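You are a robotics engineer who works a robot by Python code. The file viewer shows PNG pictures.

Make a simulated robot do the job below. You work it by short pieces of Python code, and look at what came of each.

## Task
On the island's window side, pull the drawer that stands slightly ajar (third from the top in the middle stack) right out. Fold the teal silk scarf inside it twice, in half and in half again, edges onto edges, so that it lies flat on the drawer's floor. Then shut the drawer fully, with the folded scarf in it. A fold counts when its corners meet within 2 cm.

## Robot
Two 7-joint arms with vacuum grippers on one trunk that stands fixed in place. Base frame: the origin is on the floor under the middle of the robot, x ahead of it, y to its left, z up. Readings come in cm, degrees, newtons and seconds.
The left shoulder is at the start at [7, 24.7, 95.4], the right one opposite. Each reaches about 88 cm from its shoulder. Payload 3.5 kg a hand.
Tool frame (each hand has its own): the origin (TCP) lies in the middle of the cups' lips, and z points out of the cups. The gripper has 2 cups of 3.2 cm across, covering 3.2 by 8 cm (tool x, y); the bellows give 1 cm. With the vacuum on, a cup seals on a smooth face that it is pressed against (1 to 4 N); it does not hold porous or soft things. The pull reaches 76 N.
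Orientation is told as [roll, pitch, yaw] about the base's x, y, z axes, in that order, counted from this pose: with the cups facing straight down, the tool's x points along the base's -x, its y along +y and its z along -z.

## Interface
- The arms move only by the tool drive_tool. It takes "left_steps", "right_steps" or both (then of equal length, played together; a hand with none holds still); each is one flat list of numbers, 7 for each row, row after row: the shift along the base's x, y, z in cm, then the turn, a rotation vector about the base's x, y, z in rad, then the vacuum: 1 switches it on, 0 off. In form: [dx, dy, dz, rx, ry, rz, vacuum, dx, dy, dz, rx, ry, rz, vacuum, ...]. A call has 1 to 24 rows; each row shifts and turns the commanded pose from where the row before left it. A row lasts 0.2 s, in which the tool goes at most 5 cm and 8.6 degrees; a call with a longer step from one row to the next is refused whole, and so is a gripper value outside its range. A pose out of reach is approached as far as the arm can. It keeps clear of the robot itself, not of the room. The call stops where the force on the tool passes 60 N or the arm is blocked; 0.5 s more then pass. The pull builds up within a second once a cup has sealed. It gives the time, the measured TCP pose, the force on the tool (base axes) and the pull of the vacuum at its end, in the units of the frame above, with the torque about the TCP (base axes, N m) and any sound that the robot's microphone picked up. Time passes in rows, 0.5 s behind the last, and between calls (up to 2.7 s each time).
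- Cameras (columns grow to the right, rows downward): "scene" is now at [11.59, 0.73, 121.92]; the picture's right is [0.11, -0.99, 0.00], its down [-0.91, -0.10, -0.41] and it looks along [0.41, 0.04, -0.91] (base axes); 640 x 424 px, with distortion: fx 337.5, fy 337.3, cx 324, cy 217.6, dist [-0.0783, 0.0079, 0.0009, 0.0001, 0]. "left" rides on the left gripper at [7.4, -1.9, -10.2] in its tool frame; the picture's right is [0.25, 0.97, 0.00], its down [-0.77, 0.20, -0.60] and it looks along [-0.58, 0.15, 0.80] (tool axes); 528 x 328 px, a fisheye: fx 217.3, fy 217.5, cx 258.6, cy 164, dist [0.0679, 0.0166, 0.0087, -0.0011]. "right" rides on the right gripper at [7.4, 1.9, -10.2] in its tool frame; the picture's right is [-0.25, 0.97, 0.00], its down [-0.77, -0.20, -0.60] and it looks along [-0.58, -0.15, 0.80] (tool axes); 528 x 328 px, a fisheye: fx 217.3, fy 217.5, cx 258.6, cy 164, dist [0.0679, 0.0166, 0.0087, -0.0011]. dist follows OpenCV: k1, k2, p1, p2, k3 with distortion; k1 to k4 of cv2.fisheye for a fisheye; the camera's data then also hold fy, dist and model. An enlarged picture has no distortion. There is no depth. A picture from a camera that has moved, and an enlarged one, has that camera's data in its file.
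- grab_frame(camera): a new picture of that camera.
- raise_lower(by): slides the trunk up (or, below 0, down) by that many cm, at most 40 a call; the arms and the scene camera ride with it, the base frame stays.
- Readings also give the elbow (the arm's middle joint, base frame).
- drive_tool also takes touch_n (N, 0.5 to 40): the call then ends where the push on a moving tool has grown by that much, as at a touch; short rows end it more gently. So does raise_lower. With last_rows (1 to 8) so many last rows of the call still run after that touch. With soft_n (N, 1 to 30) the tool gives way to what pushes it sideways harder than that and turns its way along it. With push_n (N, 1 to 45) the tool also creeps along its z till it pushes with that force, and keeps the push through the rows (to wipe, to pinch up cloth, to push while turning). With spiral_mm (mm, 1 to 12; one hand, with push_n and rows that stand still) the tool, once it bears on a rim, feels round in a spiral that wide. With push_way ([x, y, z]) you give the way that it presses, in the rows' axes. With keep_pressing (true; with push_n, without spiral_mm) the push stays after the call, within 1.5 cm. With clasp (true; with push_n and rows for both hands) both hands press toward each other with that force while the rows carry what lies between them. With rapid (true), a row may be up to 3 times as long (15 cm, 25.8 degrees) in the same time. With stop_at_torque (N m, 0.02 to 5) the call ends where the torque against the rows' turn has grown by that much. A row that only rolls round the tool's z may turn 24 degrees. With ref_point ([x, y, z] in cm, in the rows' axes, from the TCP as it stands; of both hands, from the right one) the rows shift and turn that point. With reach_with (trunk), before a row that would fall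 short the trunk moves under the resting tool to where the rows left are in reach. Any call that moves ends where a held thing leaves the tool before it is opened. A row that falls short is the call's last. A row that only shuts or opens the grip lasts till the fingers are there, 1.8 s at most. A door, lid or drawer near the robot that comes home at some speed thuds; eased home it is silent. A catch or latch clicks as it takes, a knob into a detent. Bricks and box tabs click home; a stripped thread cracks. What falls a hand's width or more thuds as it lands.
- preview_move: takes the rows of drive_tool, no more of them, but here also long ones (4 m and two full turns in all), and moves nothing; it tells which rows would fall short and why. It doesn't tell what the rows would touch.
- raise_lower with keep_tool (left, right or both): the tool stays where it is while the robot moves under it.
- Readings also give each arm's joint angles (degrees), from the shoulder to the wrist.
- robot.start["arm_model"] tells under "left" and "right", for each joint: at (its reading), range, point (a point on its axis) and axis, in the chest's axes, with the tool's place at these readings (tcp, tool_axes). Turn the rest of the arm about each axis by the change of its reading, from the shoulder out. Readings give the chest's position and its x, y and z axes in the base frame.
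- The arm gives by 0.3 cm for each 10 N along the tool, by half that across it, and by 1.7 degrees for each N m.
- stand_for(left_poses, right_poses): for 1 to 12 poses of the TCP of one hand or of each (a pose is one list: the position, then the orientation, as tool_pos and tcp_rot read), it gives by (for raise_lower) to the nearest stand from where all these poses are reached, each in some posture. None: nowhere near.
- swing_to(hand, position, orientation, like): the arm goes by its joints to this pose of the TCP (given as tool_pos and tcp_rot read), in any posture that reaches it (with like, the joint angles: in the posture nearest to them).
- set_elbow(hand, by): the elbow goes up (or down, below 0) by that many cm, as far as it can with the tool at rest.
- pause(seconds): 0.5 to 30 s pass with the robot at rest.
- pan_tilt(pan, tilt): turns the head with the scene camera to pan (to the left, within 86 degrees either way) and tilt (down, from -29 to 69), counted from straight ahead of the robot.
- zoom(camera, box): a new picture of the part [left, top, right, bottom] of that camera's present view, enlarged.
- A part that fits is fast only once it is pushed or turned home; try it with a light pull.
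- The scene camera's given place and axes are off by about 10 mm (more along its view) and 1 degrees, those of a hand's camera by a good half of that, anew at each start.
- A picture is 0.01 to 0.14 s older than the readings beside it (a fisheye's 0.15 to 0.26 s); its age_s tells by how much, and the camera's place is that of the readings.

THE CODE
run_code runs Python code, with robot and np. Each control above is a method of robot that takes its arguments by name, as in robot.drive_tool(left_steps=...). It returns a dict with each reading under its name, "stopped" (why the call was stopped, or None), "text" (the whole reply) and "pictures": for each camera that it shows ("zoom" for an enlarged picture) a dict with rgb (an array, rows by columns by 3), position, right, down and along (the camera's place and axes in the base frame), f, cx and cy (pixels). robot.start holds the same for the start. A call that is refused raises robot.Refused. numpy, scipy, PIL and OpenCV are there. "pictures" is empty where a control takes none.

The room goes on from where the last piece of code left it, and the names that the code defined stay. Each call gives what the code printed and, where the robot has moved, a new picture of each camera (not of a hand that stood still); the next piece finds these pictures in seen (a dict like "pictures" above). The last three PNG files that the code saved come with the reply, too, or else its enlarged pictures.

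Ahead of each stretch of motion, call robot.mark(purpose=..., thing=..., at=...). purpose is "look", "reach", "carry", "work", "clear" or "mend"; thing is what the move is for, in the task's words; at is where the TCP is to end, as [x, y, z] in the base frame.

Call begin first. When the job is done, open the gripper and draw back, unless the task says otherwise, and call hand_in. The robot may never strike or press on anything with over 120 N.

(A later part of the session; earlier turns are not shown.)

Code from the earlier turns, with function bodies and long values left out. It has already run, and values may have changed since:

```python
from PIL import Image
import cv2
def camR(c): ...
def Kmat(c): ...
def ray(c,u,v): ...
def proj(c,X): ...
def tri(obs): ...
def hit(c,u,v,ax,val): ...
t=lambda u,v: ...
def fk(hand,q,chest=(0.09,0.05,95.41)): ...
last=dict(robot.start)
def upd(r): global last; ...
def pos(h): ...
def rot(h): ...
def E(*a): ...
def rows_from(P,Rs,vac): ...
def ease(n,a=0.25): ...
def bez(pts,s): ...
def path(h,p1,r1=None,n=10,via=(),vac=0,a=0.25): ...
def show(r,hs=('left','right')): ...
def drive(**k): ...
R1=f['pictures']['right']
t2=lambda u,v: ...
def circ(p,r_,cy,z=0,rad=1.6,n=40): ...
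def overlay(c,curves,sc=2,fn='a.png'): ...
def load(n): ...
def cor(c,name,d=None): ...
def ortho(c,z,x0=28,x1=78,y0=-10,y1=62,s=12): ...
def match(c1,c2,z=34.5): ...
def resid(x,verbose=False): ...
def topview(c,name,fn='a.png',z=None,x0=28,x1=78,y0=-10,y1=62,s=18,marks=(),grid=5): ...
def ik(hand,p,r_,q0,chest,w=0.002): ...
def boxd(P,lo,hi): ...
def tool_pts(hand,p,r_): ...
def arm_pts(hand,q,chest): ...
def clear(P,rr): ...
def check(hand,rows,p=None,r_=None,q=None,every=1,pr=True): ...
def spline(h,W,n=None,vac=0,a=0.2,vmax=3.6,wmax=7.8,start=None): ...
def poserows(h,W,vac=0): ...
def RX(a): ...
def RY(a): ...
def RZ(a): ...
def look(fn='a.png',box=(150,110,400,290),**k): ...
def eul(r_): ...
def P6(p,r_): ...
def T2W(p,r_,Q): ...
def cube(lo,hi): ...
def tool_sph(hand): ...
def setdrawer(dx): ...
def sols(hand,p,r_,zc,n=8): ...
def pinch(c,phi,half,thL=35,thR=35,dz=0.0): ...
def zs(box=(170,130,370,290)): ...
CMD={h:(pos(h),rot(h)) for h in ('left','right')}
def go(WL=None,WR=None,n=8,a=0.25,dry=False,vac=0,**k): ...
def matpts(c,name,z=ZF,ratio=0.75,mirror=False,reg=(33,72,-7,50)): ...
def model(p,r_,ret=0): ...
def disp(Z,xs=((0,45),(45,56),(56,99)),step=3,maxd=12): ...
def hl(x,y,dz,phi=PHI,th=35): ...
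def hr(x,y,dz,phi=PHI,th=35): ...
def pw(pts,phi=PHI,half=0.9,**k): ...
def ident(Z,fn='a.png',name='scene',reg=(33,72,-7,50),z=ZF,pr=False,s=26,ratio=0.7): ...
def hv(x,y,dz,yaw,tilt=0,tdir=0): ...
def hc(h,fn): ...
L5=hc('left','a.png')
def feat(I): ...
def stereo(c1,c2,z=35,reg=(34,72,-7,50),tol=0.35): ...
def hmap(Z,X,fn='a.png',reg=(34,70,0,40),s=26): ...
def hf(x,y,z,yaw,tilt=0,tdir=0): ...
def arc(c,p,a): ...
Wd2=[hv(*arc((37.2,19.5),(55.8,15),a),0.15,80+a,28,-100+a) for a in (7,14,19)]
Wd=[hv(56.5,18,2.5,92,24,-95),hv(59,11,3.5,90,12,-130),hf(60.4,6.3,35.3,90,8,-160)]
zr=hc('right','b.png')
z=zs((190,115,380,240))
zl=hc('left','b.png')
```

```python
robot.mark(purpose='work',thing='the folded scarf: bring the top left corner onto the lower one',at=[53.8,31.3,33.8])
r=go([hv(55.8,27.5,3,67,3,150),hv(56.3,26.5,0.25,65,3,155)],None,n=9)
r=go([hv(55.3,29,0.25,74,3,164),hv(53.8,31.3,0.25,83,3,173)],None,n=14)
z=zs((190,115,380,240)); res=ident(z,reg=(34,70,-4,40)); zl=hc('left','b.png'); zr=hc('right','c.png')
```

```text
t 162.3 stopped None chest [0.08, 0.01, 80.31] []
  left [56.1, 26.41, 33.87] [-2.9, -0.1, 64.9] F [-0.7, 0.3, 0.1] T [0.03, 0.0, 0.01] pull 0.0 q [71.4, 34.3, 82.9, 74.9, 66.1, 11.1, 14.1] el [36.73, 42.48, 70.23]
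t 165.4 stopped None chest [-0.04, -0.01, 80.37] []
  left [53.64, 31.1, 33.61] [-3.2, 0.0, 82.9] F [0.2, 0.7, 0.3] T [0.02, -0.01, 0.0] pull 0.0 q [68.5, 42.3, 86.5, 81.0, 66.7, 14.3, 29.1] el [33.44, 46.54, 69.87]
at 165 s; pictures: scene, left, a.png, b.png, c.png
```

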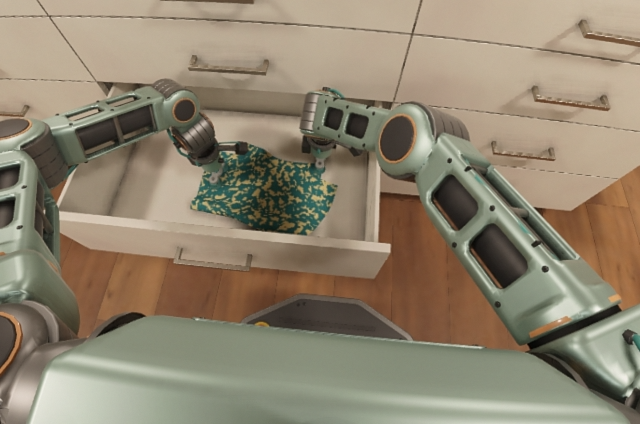

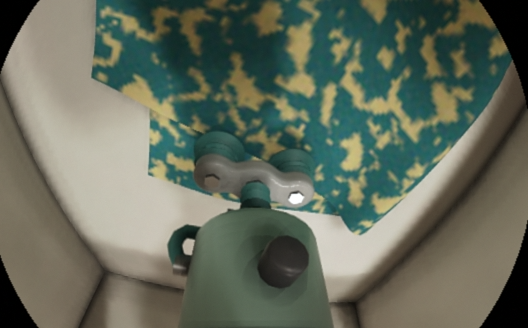

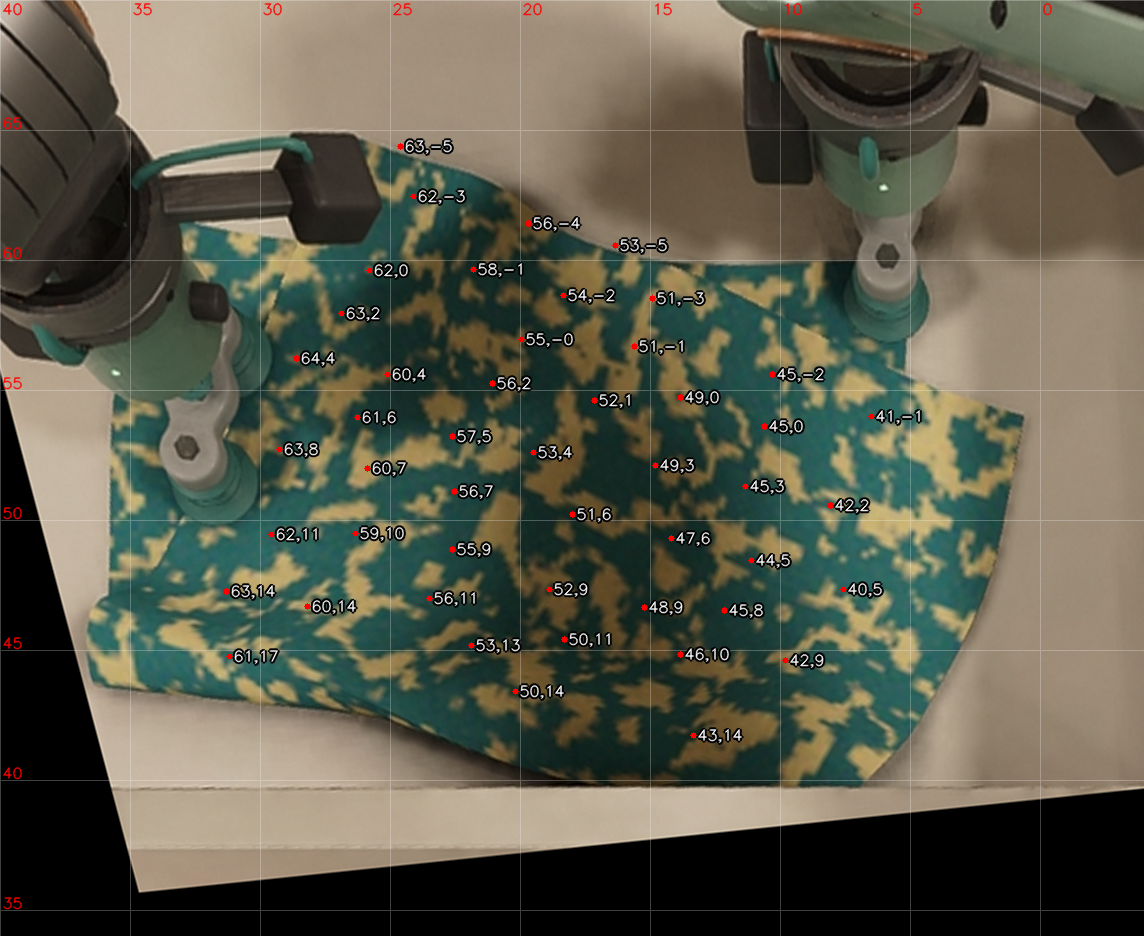

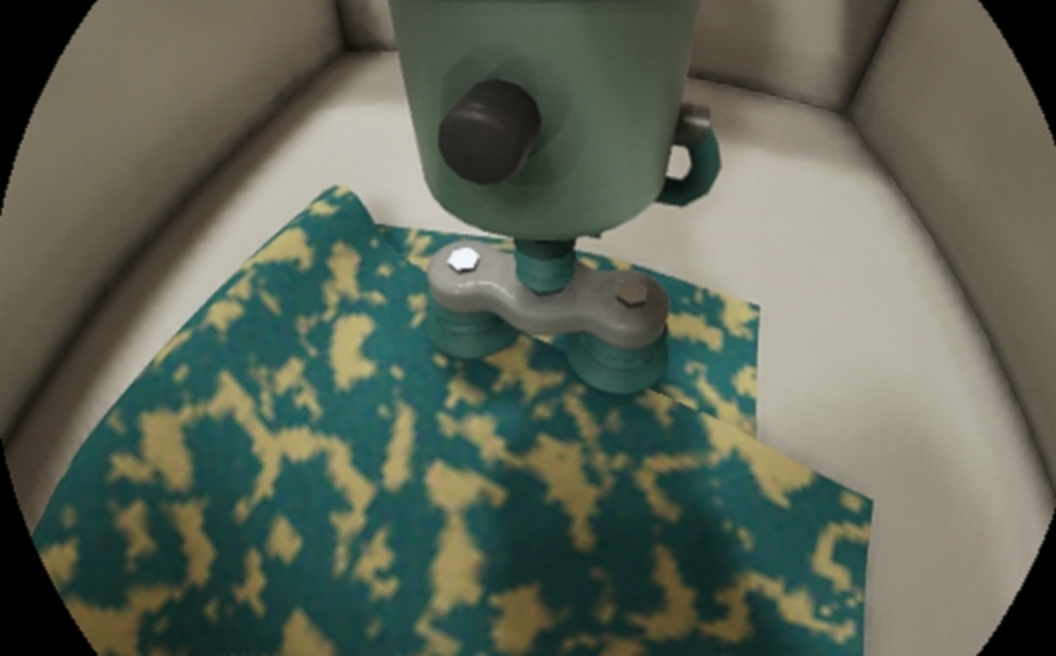

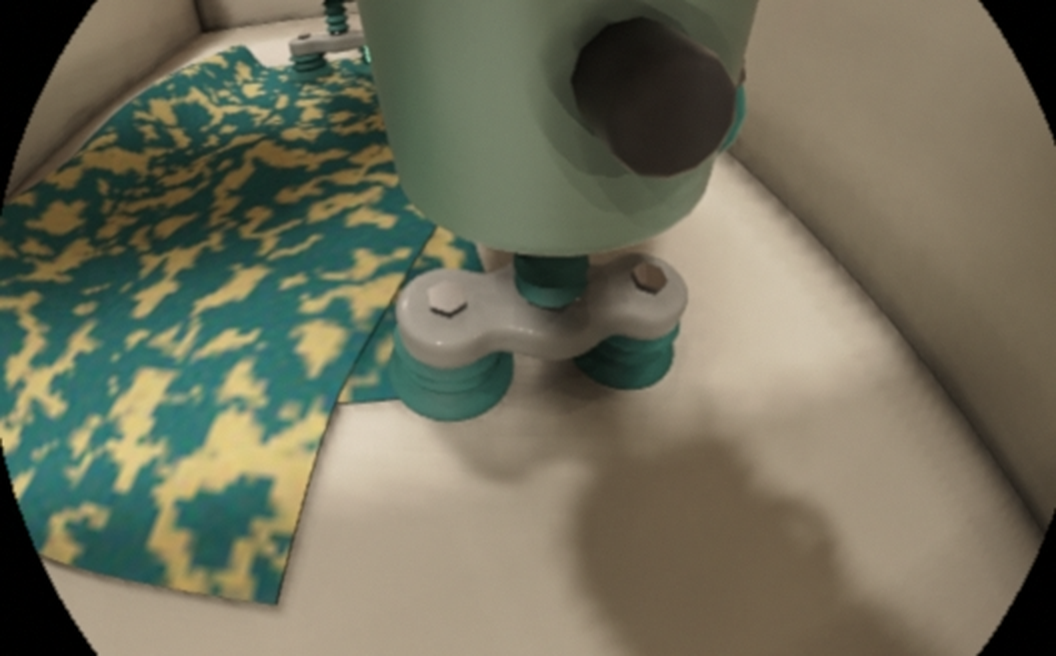

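```python
BOLT0={'left':L5['rgb'],'right':R1['rgb']}
def defl(h):
    f=robot.grab_frame(camera=h)['pictures'][h]['rgb']; out=[]
    pts={'left':[(212,181),(296,197)],'right':[(204,190),(305,170)]}[h]
    g=lambda I:cv2.resize(cv2.cvtColor(I,cv2.COLOR_RGB2HSV)[...,1],None,fx=4,fy=4,interpolation=cv2.INTER_CUBIC).astype(np.float32)
    A,B=g(BOLT0[h]),g(f)
    for u,v in pts:
        u*=4;v*=4; T=A[v-80:v+50,u-60:u+60]; S_=B[v-80-48:v+50+48,u-60-48:u+60+48]
        m=cv2.matchTemplate(np.minimum(S_,120),np.minimum(T,120),cv2.TM_CCOEFF_NORMED); j,i=np.unravel_index(m.argmax(),m.shape); out.append(((i-48)/4,(j-48)/4,round(float(m.max()),2)))
    return [tuple(float(x) for x in o) for o in out]
print('free',defl('left'),'pressed',defl('right'))
robot.mark(purpose='mend',thing='the folded scarf: set the cups lower on the top layer',at=[56.3,26.5,33.4])
r=go([hv(54.3,30.3,1.6,79,3,170),hv(56,27,1.6,67,3,157),hv(56.4,26.5,-0.22,65,3,155)],None,n=11)
print(defl('left'))
```

```text
free [(-0.75, -1.25, 0.65), (-11.25, 12.0, 0.42)] pressed [(-2.0, -2.0, 0.9), (-1.5, 6.0, 0.54)]
t 167.9 stopped None chest [0.03, 0.15, 80.43] []
  left [56.23, 26.51, 33.36] [-3.0, 0.0, 65.1] F [1.0, 0.4, 0.6] T [-0.01, -0.04, 0.0] pull 0.1 q [70.2, 33.9, 84.2, 73.4, 66.0, 11.5, 12.8] el [36.25, 42.22, 69.36]
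[(9.25, 10.0, 0.47), (-11.75, 12.0, 0.45)]
at 168 s; pictures: scene, left
```

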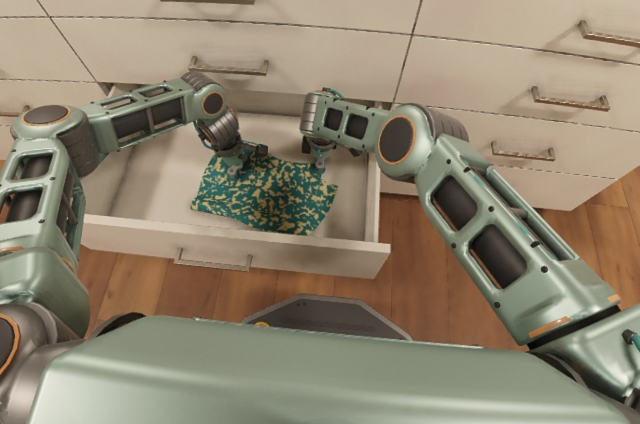

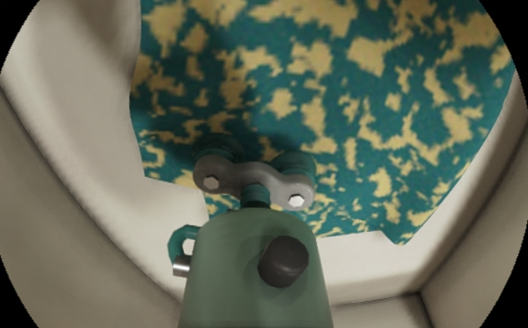

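```python
robot.mark(purpose='work',thing='the folded scarf: bring the top left corner onto the lower one',at=[53.9,31.4,33.4])
r=go([hv(55.4,29.1,-0.15,74,3,164),hv(53.9,31.4,-0.12,83,3,173)],None,n=14)
z=zs((190,115,380,240)); res=ident(z,reg=(34,70,-4,40)); zl=hc('left','b.png'); zr=hc('right','c.png')
```

```text
t 171.0 stopped None chest [0.03, 0.15, 80.43] []
  left [53.81, 31.32, 33.42] [-3.0, -0.1, 82.8] F [0.7, -0.9, 0.6] T [-0.03, 0.05, 0.01] pull 0.0 q [68.4, 41.7, 86.1, 79.6, 66.2, 13.9, 28.2] el [33.64, 46.1, 70.03]
at 171 s; pictures: scene, left, a.png, b.png, c.png
```

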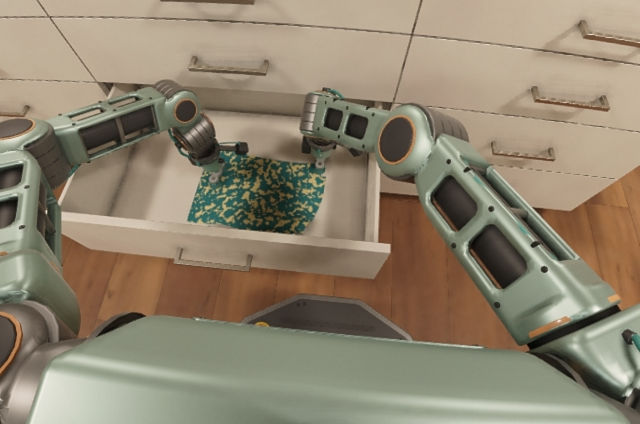

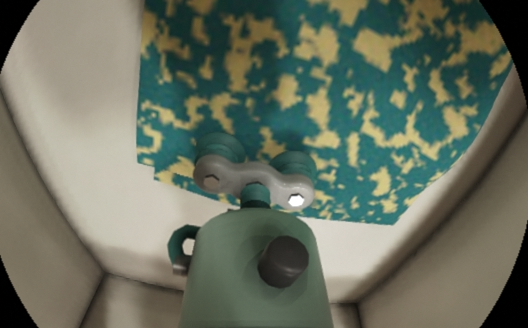

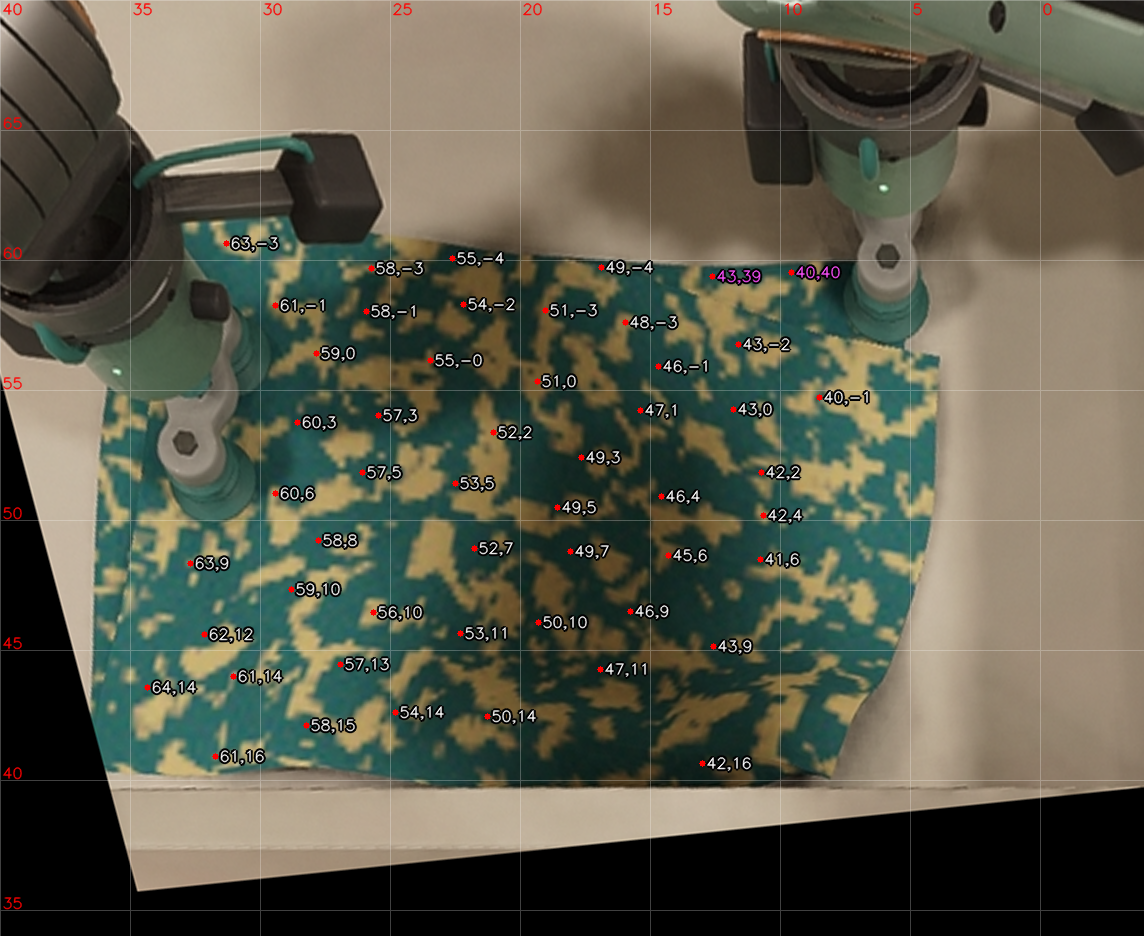

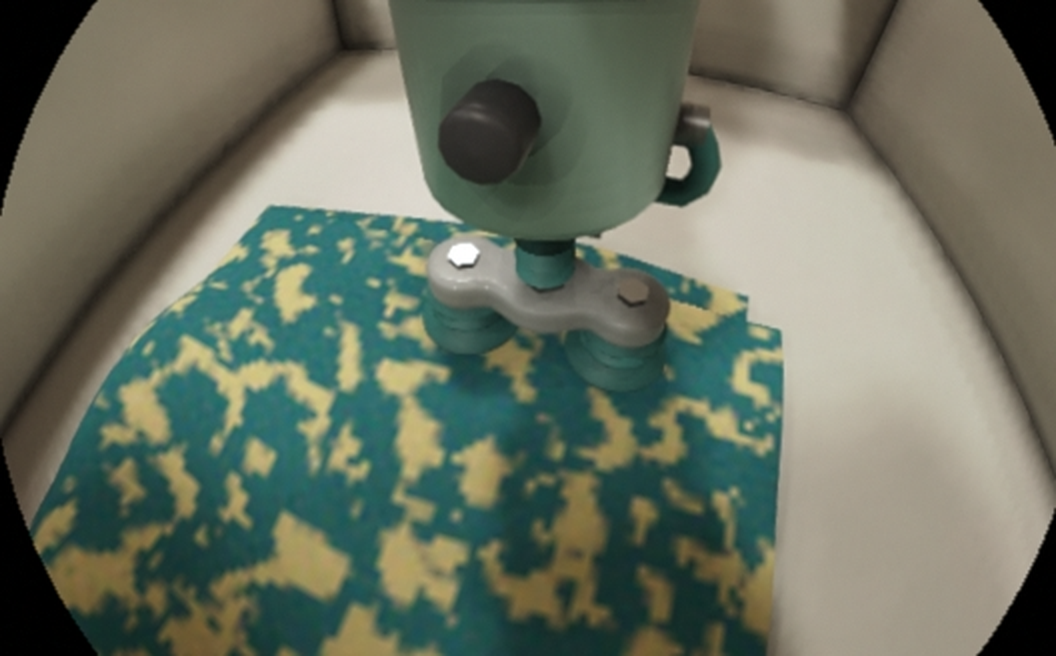

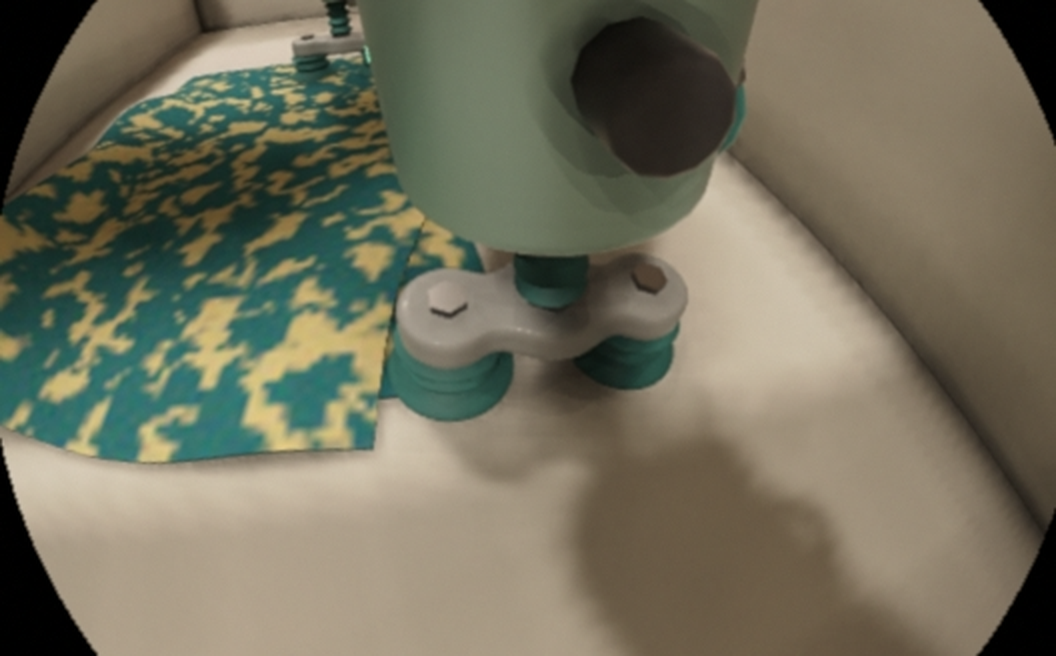

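```python
r=go([hv(53.0,32.5,-0.12,87,3,177)],None,n=6)
robot.mark(purpose='reach',thing='the folded scarf: right part of the top layer',at=[51.3,8,33.4])
r=go(None,[hf(60.6,6.1,35.2,90,7,-160),hf(55,7.3,36.3,86,5,-150),hv(51.5,8.0,1.5,84,3,-140)],n=11)
z=zs((190,115,380,240)); res=ident(z,reg=(34,70,-4,40)); zl=hc('left','b.png'); zr=hc('right','c.png')
def fl(c,name,pts,z=33.25,sc=2,flip=True):
    H,W_=c['rgb'].shape[:2]; out=[]
    for u,v in pts:
        u,v=(u+.5)/sc-.5,(v+.5)/sc-.5
        if flip: u,v=W_-1-u,H-1-v
        out.append(hit(cor(c,name),u,v,2,z)[:2])
    return np.array(out)
```

```text
t 172.8 stopped None chest [0.04, 0.04, 80.14] []
  left [53.04, 32.44, 33.56] [-2.9, -0.1, 87.1] F [0.2, -1.0, 1.5] T [-0.02, 0.04, 0.01] pull 0.1 q [67.4, 44.1, 87.7, 81.7, 67.0, 14.9, 31.9] el [32.61, 47.45, 69.51]
t 175.4 stopped None chest [0.04, 0.11, 80.49] []
  right [51.55, 7.89, 35.27] [-2.2, -2.5, 83.8] F [-0.5, 1.0, 0.0] T [-0.01, 0.01, 0.03] pull 0.0 q [89.4, -18.1, 42.4, 65.3, 42.9, -14.8, -82.2] el [40.2, -11.66, 77.94]
at 176 s; pictures: scene, right, left, a.png, b.png, c.png
```

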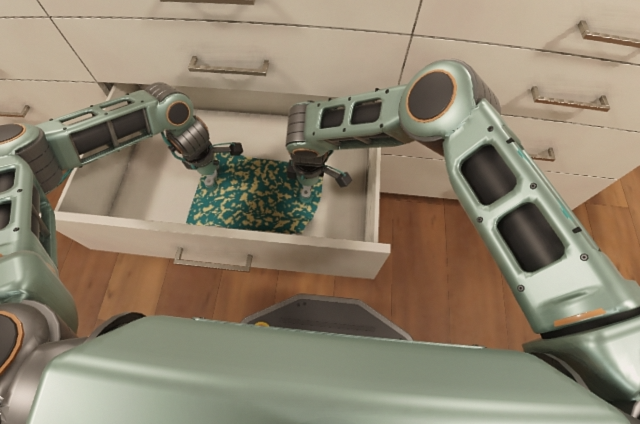

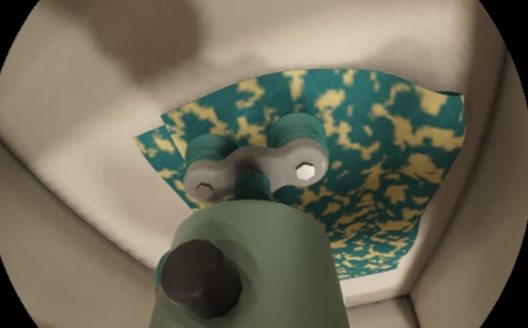

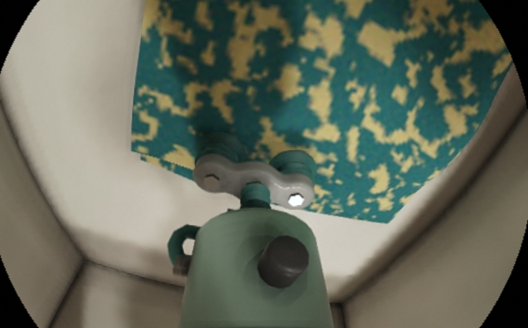

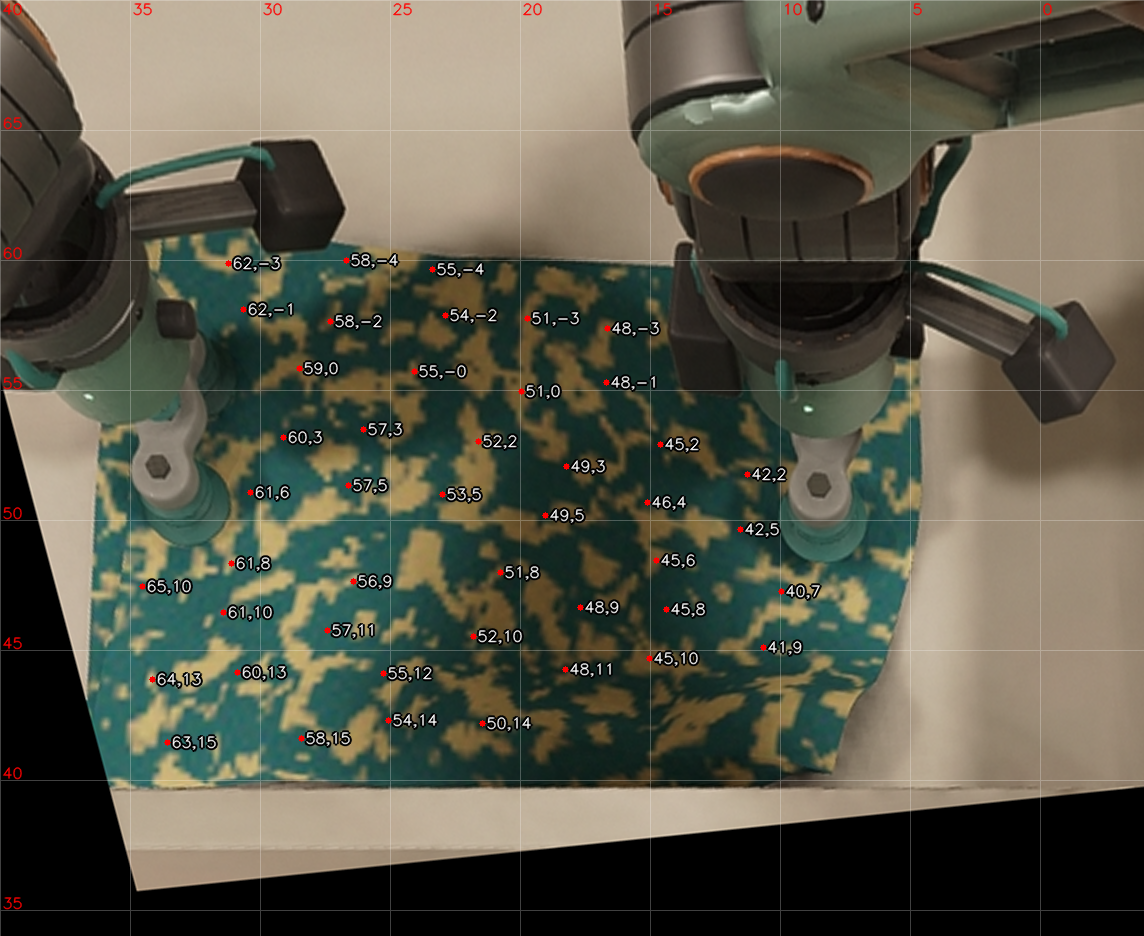

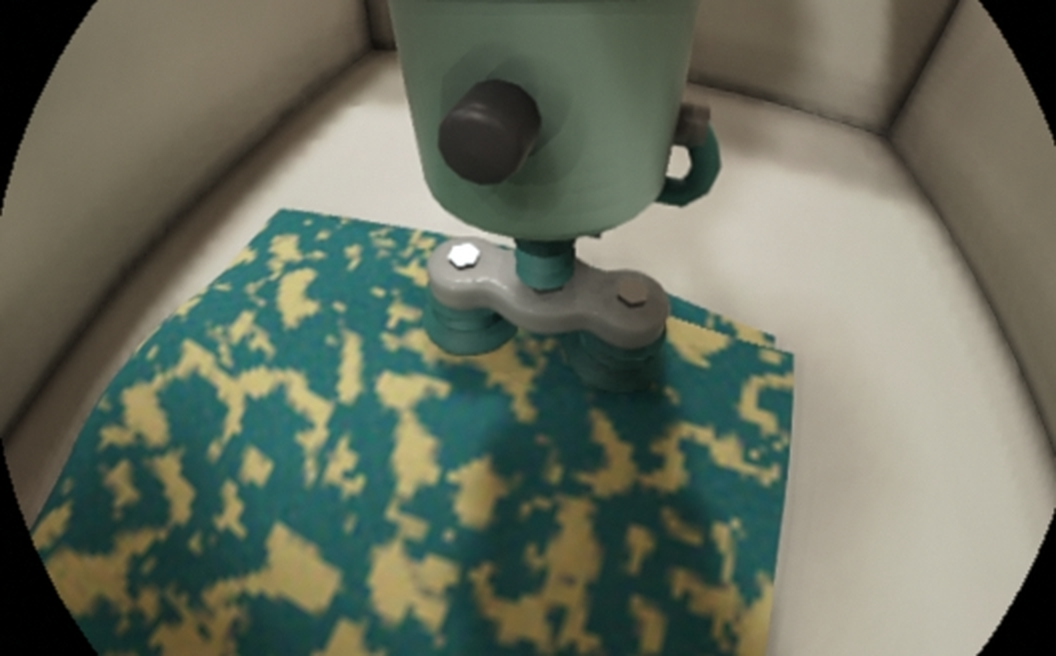

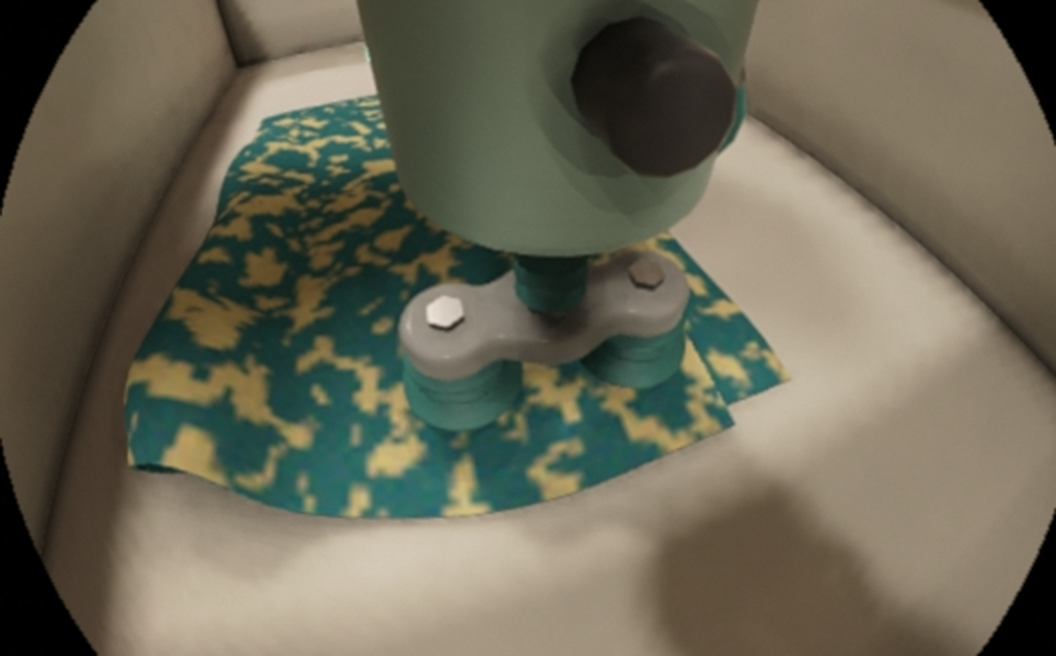

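```python
print(fl(zr,'right',[(791,379),(734,424)]),fl(zl,'left',[(775,337),(794,354)]))
robot.mark(purpose='work',thing='the folded scarf: bring the top right corner onto the lower one',at=[54.8,8.4,33.4])
r=go(None,[hv(51.5,8.0,-0.2,84,3,-140)],n=5)
zr=hc('right','b.png')
r=go(None,[hv(54.7,8.4,-0.15,88,3,-140)],n=10)
z=zs((190,115,380,240)); res=ident(z,reg=(34,70,-4,40)); zr=hc('right','c.png')
```

```text
[[59.65  5.25]
 [56.57  4.68]] [[60.92 34.24]
 [61.61 33.65]]
t 176.8 stopped None chest [0.04, 0.11, 80.49] []
  right [51.5, 7.87, 33.51] [-2.2, -2.5, 83.8] F [0.2, -0.5, 0.4] T [-0.02, 0.02, 0.0] pull 0.1 q [87.0, -19.0, 40.8, 62.6, 41.9, -14.9, -82.8] el [39.91, -11.27, 76.26]
t 179.1 stopped None chest [0.04, 0.11, 80.49] []
  right [54.7, 8.38, 33.52] [-2.1, -2.0, 87.7] F [0.7, 0.2, 0.6] T [-0.02, -0.04, -0.01] pull 0.1 q [85.0, -22.6, 36.0, 51.1, 40.5, -23.4, -89.2] el [39.05, -8.99, 75.25]
at 179 s; pictures: scene, right, b.png, a.png, c.png
```

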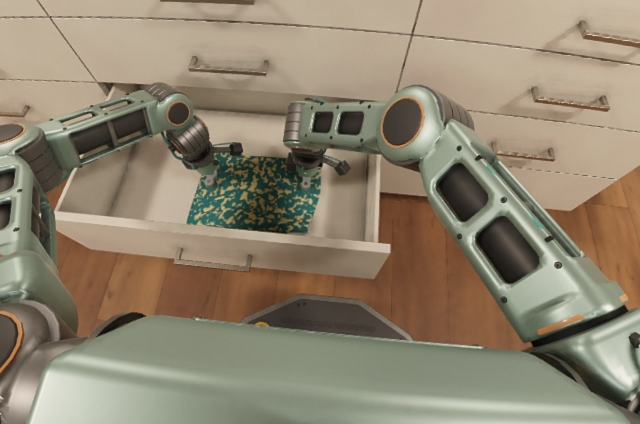

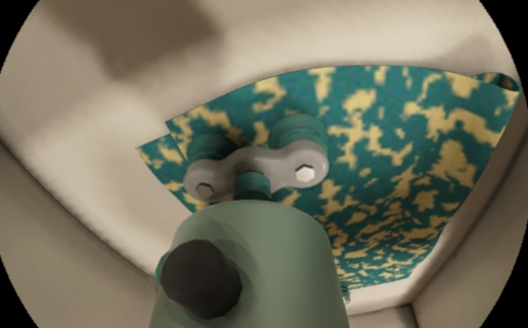

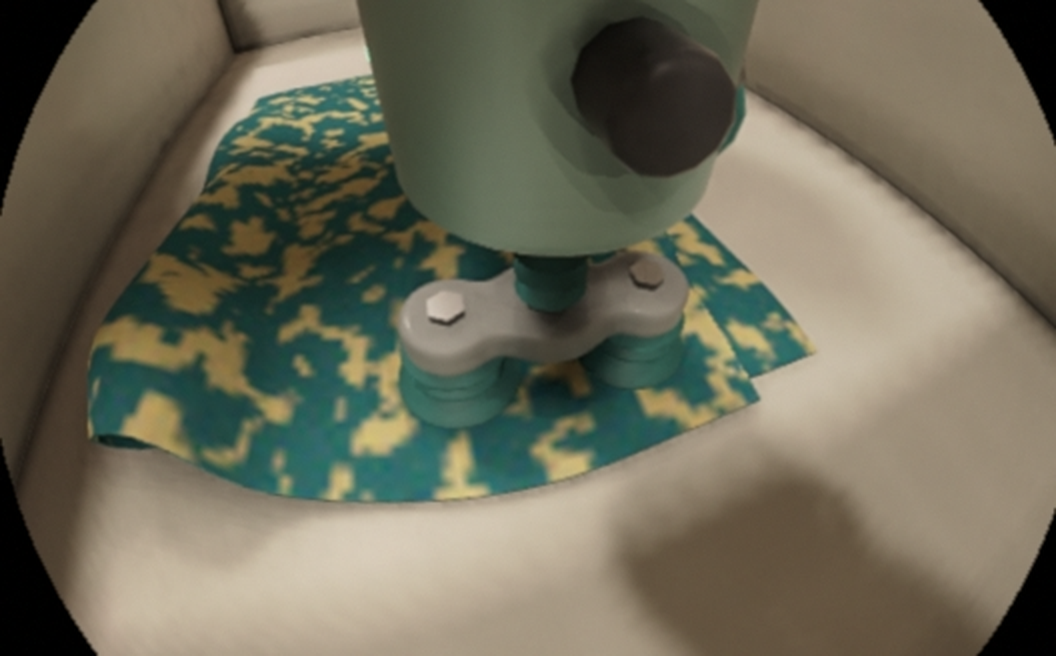

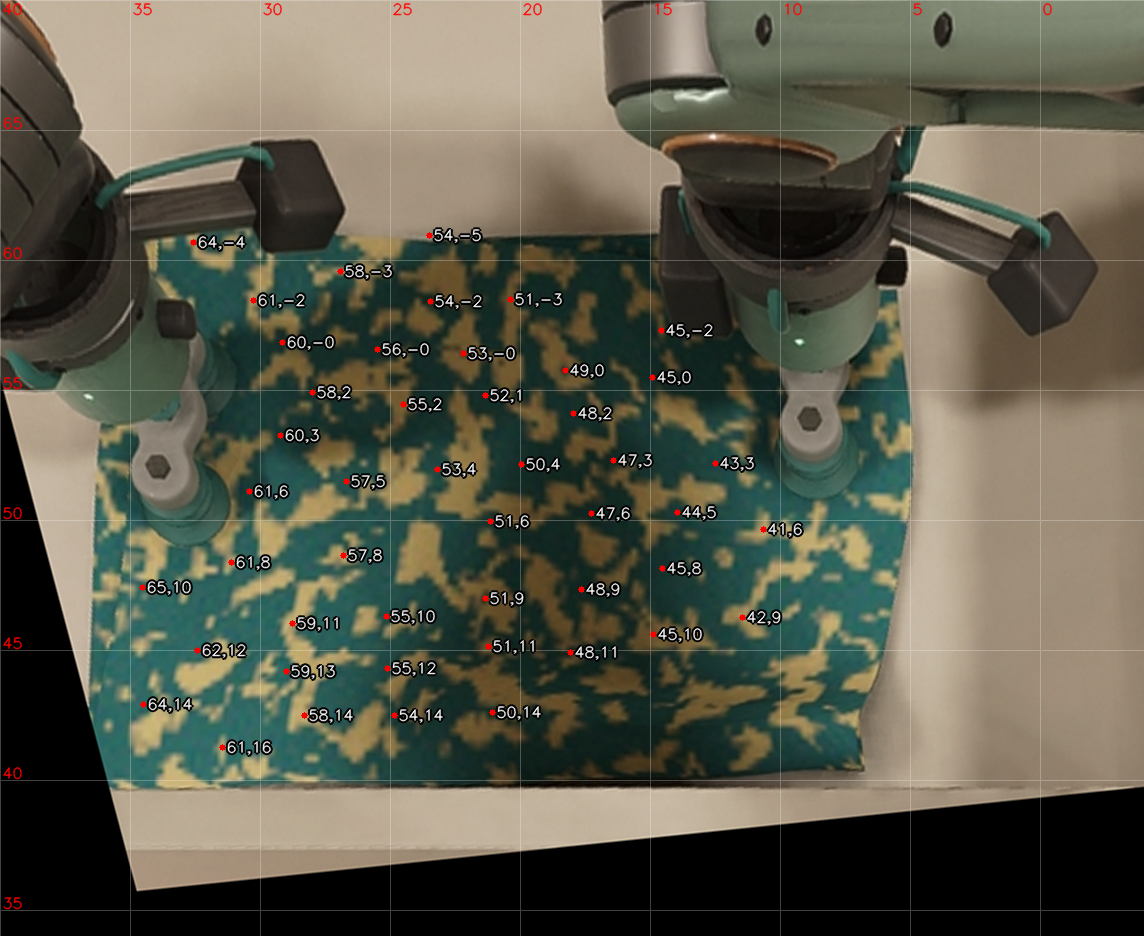

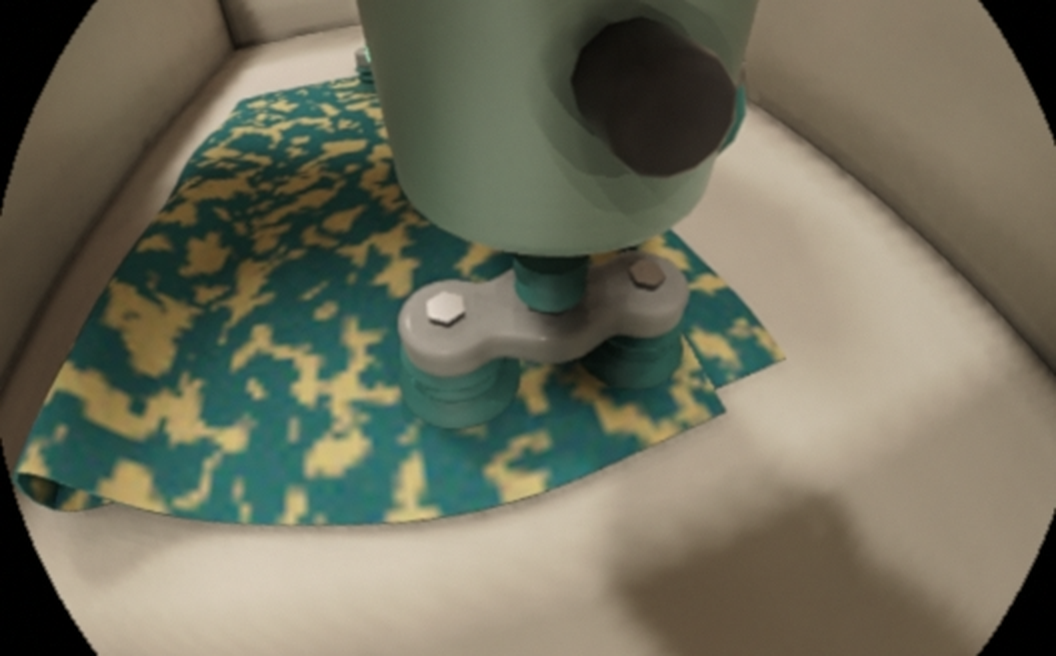

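```python
print(fl(zr,'right',[(787,359),(726,412)]))
z=zs((200,135,350,240))
zr2=robot.zoom(camera='right',box=[300,40,527,290])['pictures']['zoom']
X=stereo(cor(z,'scene'),cor(zr2,'right'),z=34); print(len(X)); hmap(z,X,reg=(34,70,-4,40))
Image.fromarray(zr2['rgb'][::-1,::-1]).resize((1056,1056),Image.LANCZOS).save('b.png')
zl2=robot.zoom(camera='left',box=[290,0,527,250])['pictures']['zoom']
X2=stereo(cor(z,'scene'),cor(zl2,'left'),z=34); print(len(X2)); hmap(z,X2,'c.png',reg=(34,70,-4,40))
```

```text
[[61.87  6.48]
 [58.88  5.54]]
1028
3338
at 179 s; pictures: a.png, b.png, c.png
```

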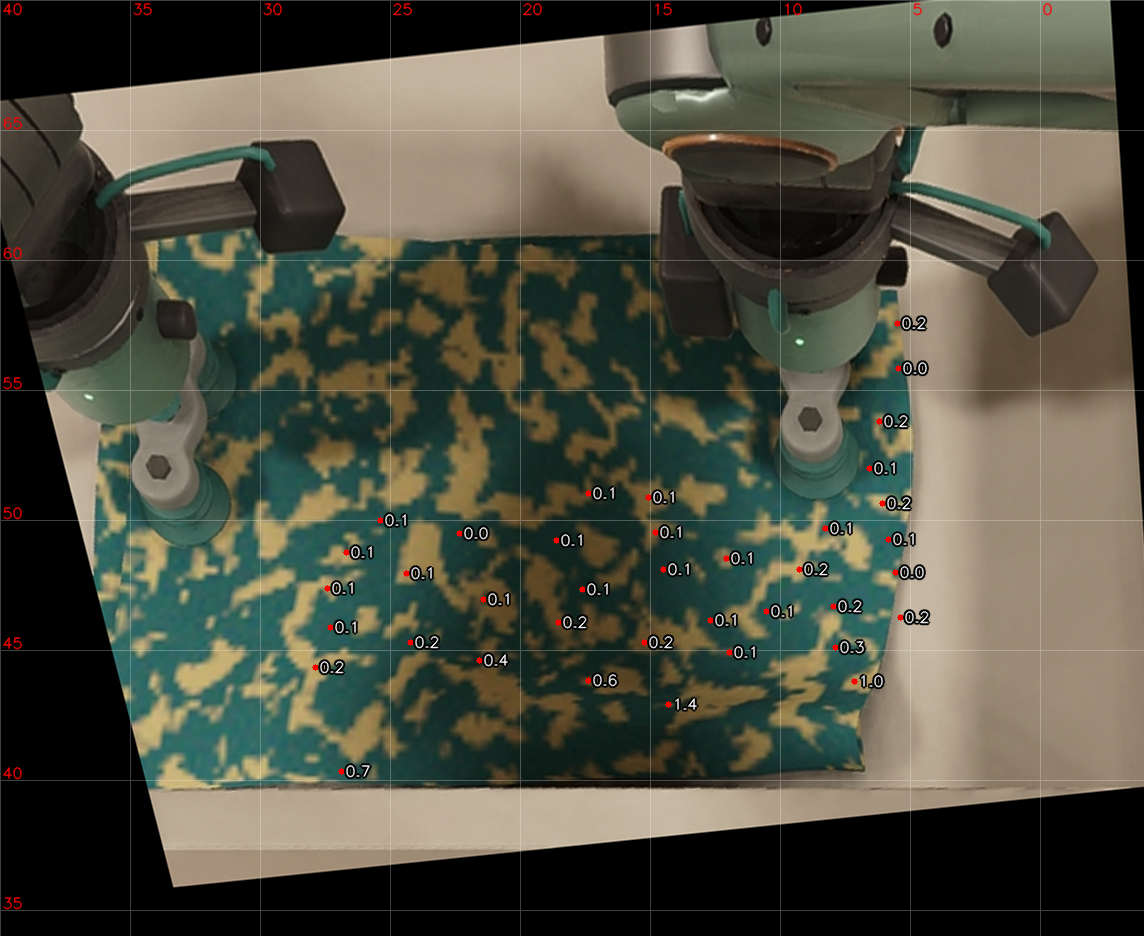

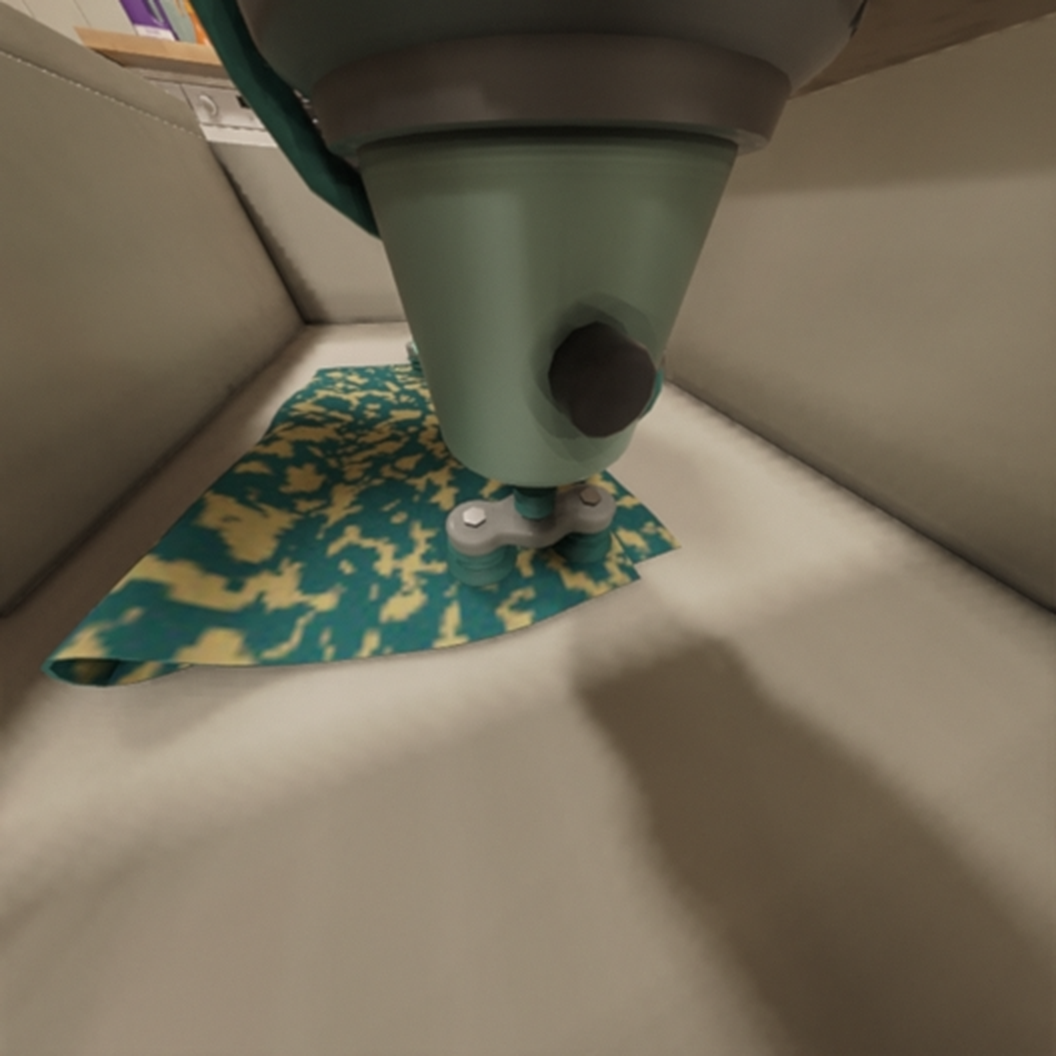

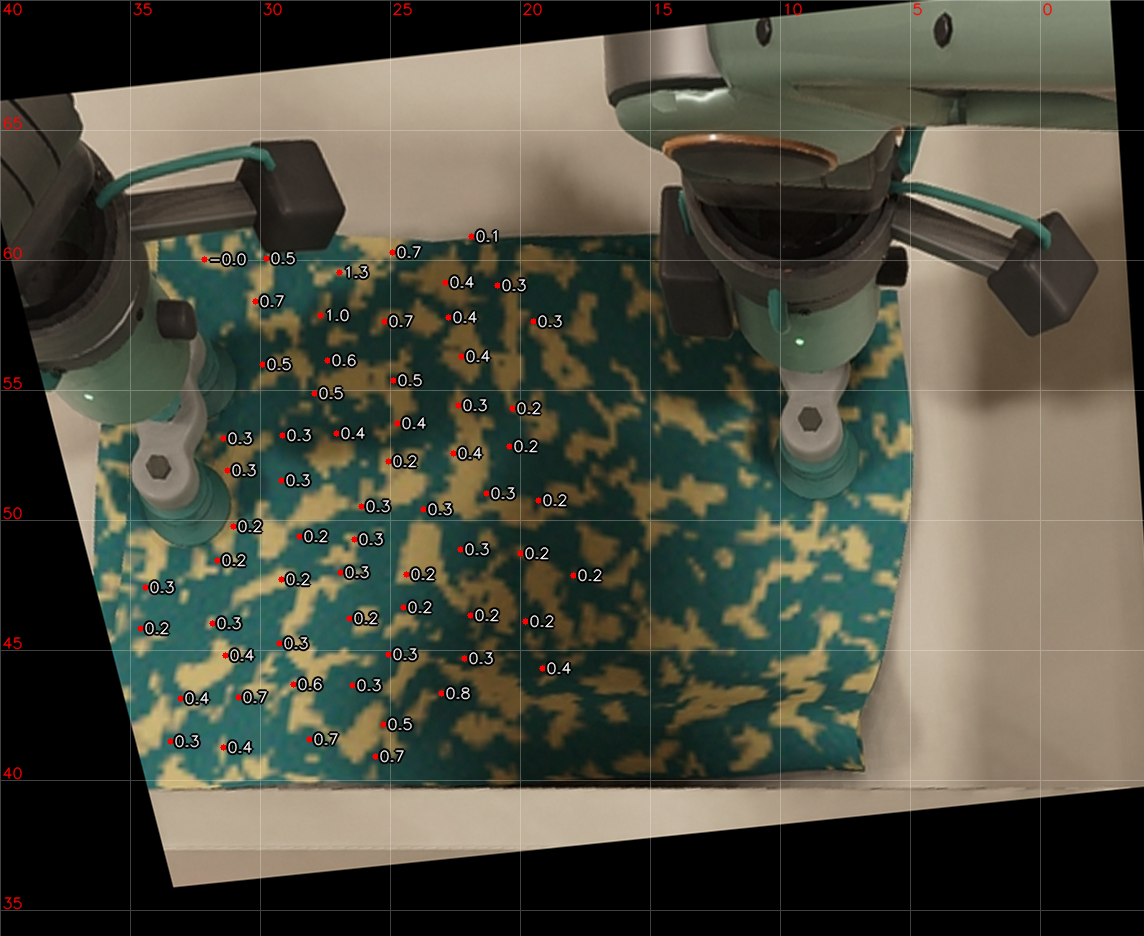

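```python
def hcup(x,y,dz,yaw,tilt,tdir):
    """pose whose lowest lip point lies at (x,y,ZC+dz)"""
    p,r_=hv(0,0,dz,yaw,tilt,tdir); A=np.vstack([circ(p,r_,s,n=145) for s in (2.4,-2.4)]); q=A[A[:,2].argmin()]
    return (p+[x-q[0],y-q[1],0],r_)
def both(pl,pr):
    ch=np.array(last['chest position']); out={}
    for h,(p,r_) in (('left',pl),('right',pr)):
        q,e=ik(h,p,r_,np.array(last[h+'_joint angles']),ch); A,a=tool_pts(h,p,r_); B,b=arm_pts(h,q,ch)
        out[h]=(np.vstack([A,B]),np.r_[a,b]); print(h,p,'err%.1f'%e,np.round(q),clear(A,a),clear(B,b))
    (A,a),(B,b)=out['left'],out['right']; D=np.linalg.norm(A[:,None]-B[None],axis=2)-a[:,None]-b[None]; print('gap %.1f'%D.min(),np.unravel_index(D.argmin(),D.shape))
PIN=hcup(60.9,7.6,-0.45,-65,24,140)
both(PIN,hv(46.3,8.6,-0.2,88,8,-90)); both(PIN,hv(49.8,9.6,-0.2,90,8,-90))
WLd=[hv(53,32.3,2.5,84,3,177),hv(54.5,28,6,40,8,165),hv(58,18,7,-25,17,150),hcup(60.7,8.2,2.5,-63,24,140)]
WRd=[hv(54,8.4,2.2,88,3,-130),hv(50,8.4,3.2,88,6,-100),hv(46.3,8.6,2.2,88,8,-90)]
go(WLd,WRd,n=24,a=0.12,dry=True)
A=np.reshape(spline('left',WLd,n=24,a=0.12,start=CMD['left']),(-1,7)); print(np.degrees(np.linalg.norm(A[:,3:6],axis=1)))
```

```text
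left [64.13  7.73 34.01] err0.0 [ 85.  10.  46.  69.  24.   0. -88.] (3.8, 'cab', 8) (3.3, 'h2', 13)
right [46.3   8.6  33.43] err0.0 [ 89. -15.  43.  76.  36.  -8. -82.] (3.9, 'wallR', 9) (7.4, 'front', 16)
gap 4.4 (np.int64(28), np.int64(30))
left [64.13  7.73 34.01] err0.0 [ 85.  10.  46.  69.  24.   0. -88.] (3.8, 'cab', 8) (3.3, 'h2', 13)
right [49.8   9.6  33.42] err0.0 [ 87. -17.  41.  66.  36. -15. -87.] (4.8, 'wallR', 9) (9.7, 'wallR', 17)
gap 1.0 (np.int64(29), np.int64(30))
left
1 [53.   32.46 34.18] err0.0 tool (8.3, 'h2', 8) arm (6.1, 'h2', 11) [68. 44. 88. 82. 67. 15. 32.]
5 [53.45 30.74 38.66] err0.0 tool (7.0, 'h2', 8) arm (6.6, 'h2', 14) [73. 45. 87. 89. 71. 14. 18.]
9 [54.7  27.4  40.03] err0.0 tool (6.9, 'h2', 8) arm (6.7, 'h2', 15) [77. 43. 84. 92. 67. 15. -9.]
13 [55.98 23.41 40.66] err0.0 tool (6.7, 'h2', 8) arm (6.6, 'h2', 16) [ 79.  40.  80.  93.  63.  15. -34.]
17 [57.82 18.42 40.93] err0.0 tool (5.6, 'cab', 11) arm (5.7, 'h2', 17) [ 81.  35.  77.  91.  56.  15. -60.]
21 [61.77 11.58 38.61] err0.0 tool (3.4, 'h2', 8) arm (3.0, 'h2', 16) [ 81.  24.  71.  80.  45.  12. -88.]
24 [63.89  8.39 36.93] err0.0 tool (3.6, 'h2', 8) arm (2.1, 'h2', 14) [  80.   18.   68.   72.   40.    8. -100.]
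right
1 [54.7   8.4  33.53] err0.0 tool (4.8, 'wallR', 9) arm (8.0, 'cab', 17) [ 85. -22.  36.  52.  40. -23. -89.]
5 [54.28  8.4  35.34] err0.0 tool (4.8, 'wallR', 9) arm (8.3, 'cab', 17) [ 88. -21.  38.  56.  41. -22. -88.]
9 [53.08  8.4  36.26] err0.0 tool (4.6, 'wallR', 9) arm (9.4, 'cab', 17) [ 90. -19.  41.  62.  41. -20. -87.]
13 [50.93  8.4  36.74] err0.0 tool (4.2, 'wallR', 9) arm (10.7, 'wallR', 17) [ 92. -16.  43.  70.  40. -15. -84.]
17 [48.94  8.42 36.72] err0.0 tool (4.0, 'wallR', 9) arm (10.2, 'wallR', 17) [ 93. -15.  45.  75.  39. -12. -83.]
21 [47.04  8.54 36.18] err0.0 tool (3.9, 'wallR', 9) arm (8.5, 'front', 17) [ 92. -14.  45.  79.  38.  -9. -81.]
24 [46.3   8.6  35.83] err0.0 tool (3.9, 'wallR', 9) arm (7.8, 'front', 17) [ 92. -13.  46.  80.  38.  -8. -81.]
every row is in reach
[0.61 2.01 4.51 6.48 7.46 8.01 8.12 7.8  7.28 7.26 7.28 7.29 7.29 7.28 7.27 7.25 7.22 7.21 7.23 7.26 7.28 6.31 3.79 1.26]
at 179 s; pictures: scene
```

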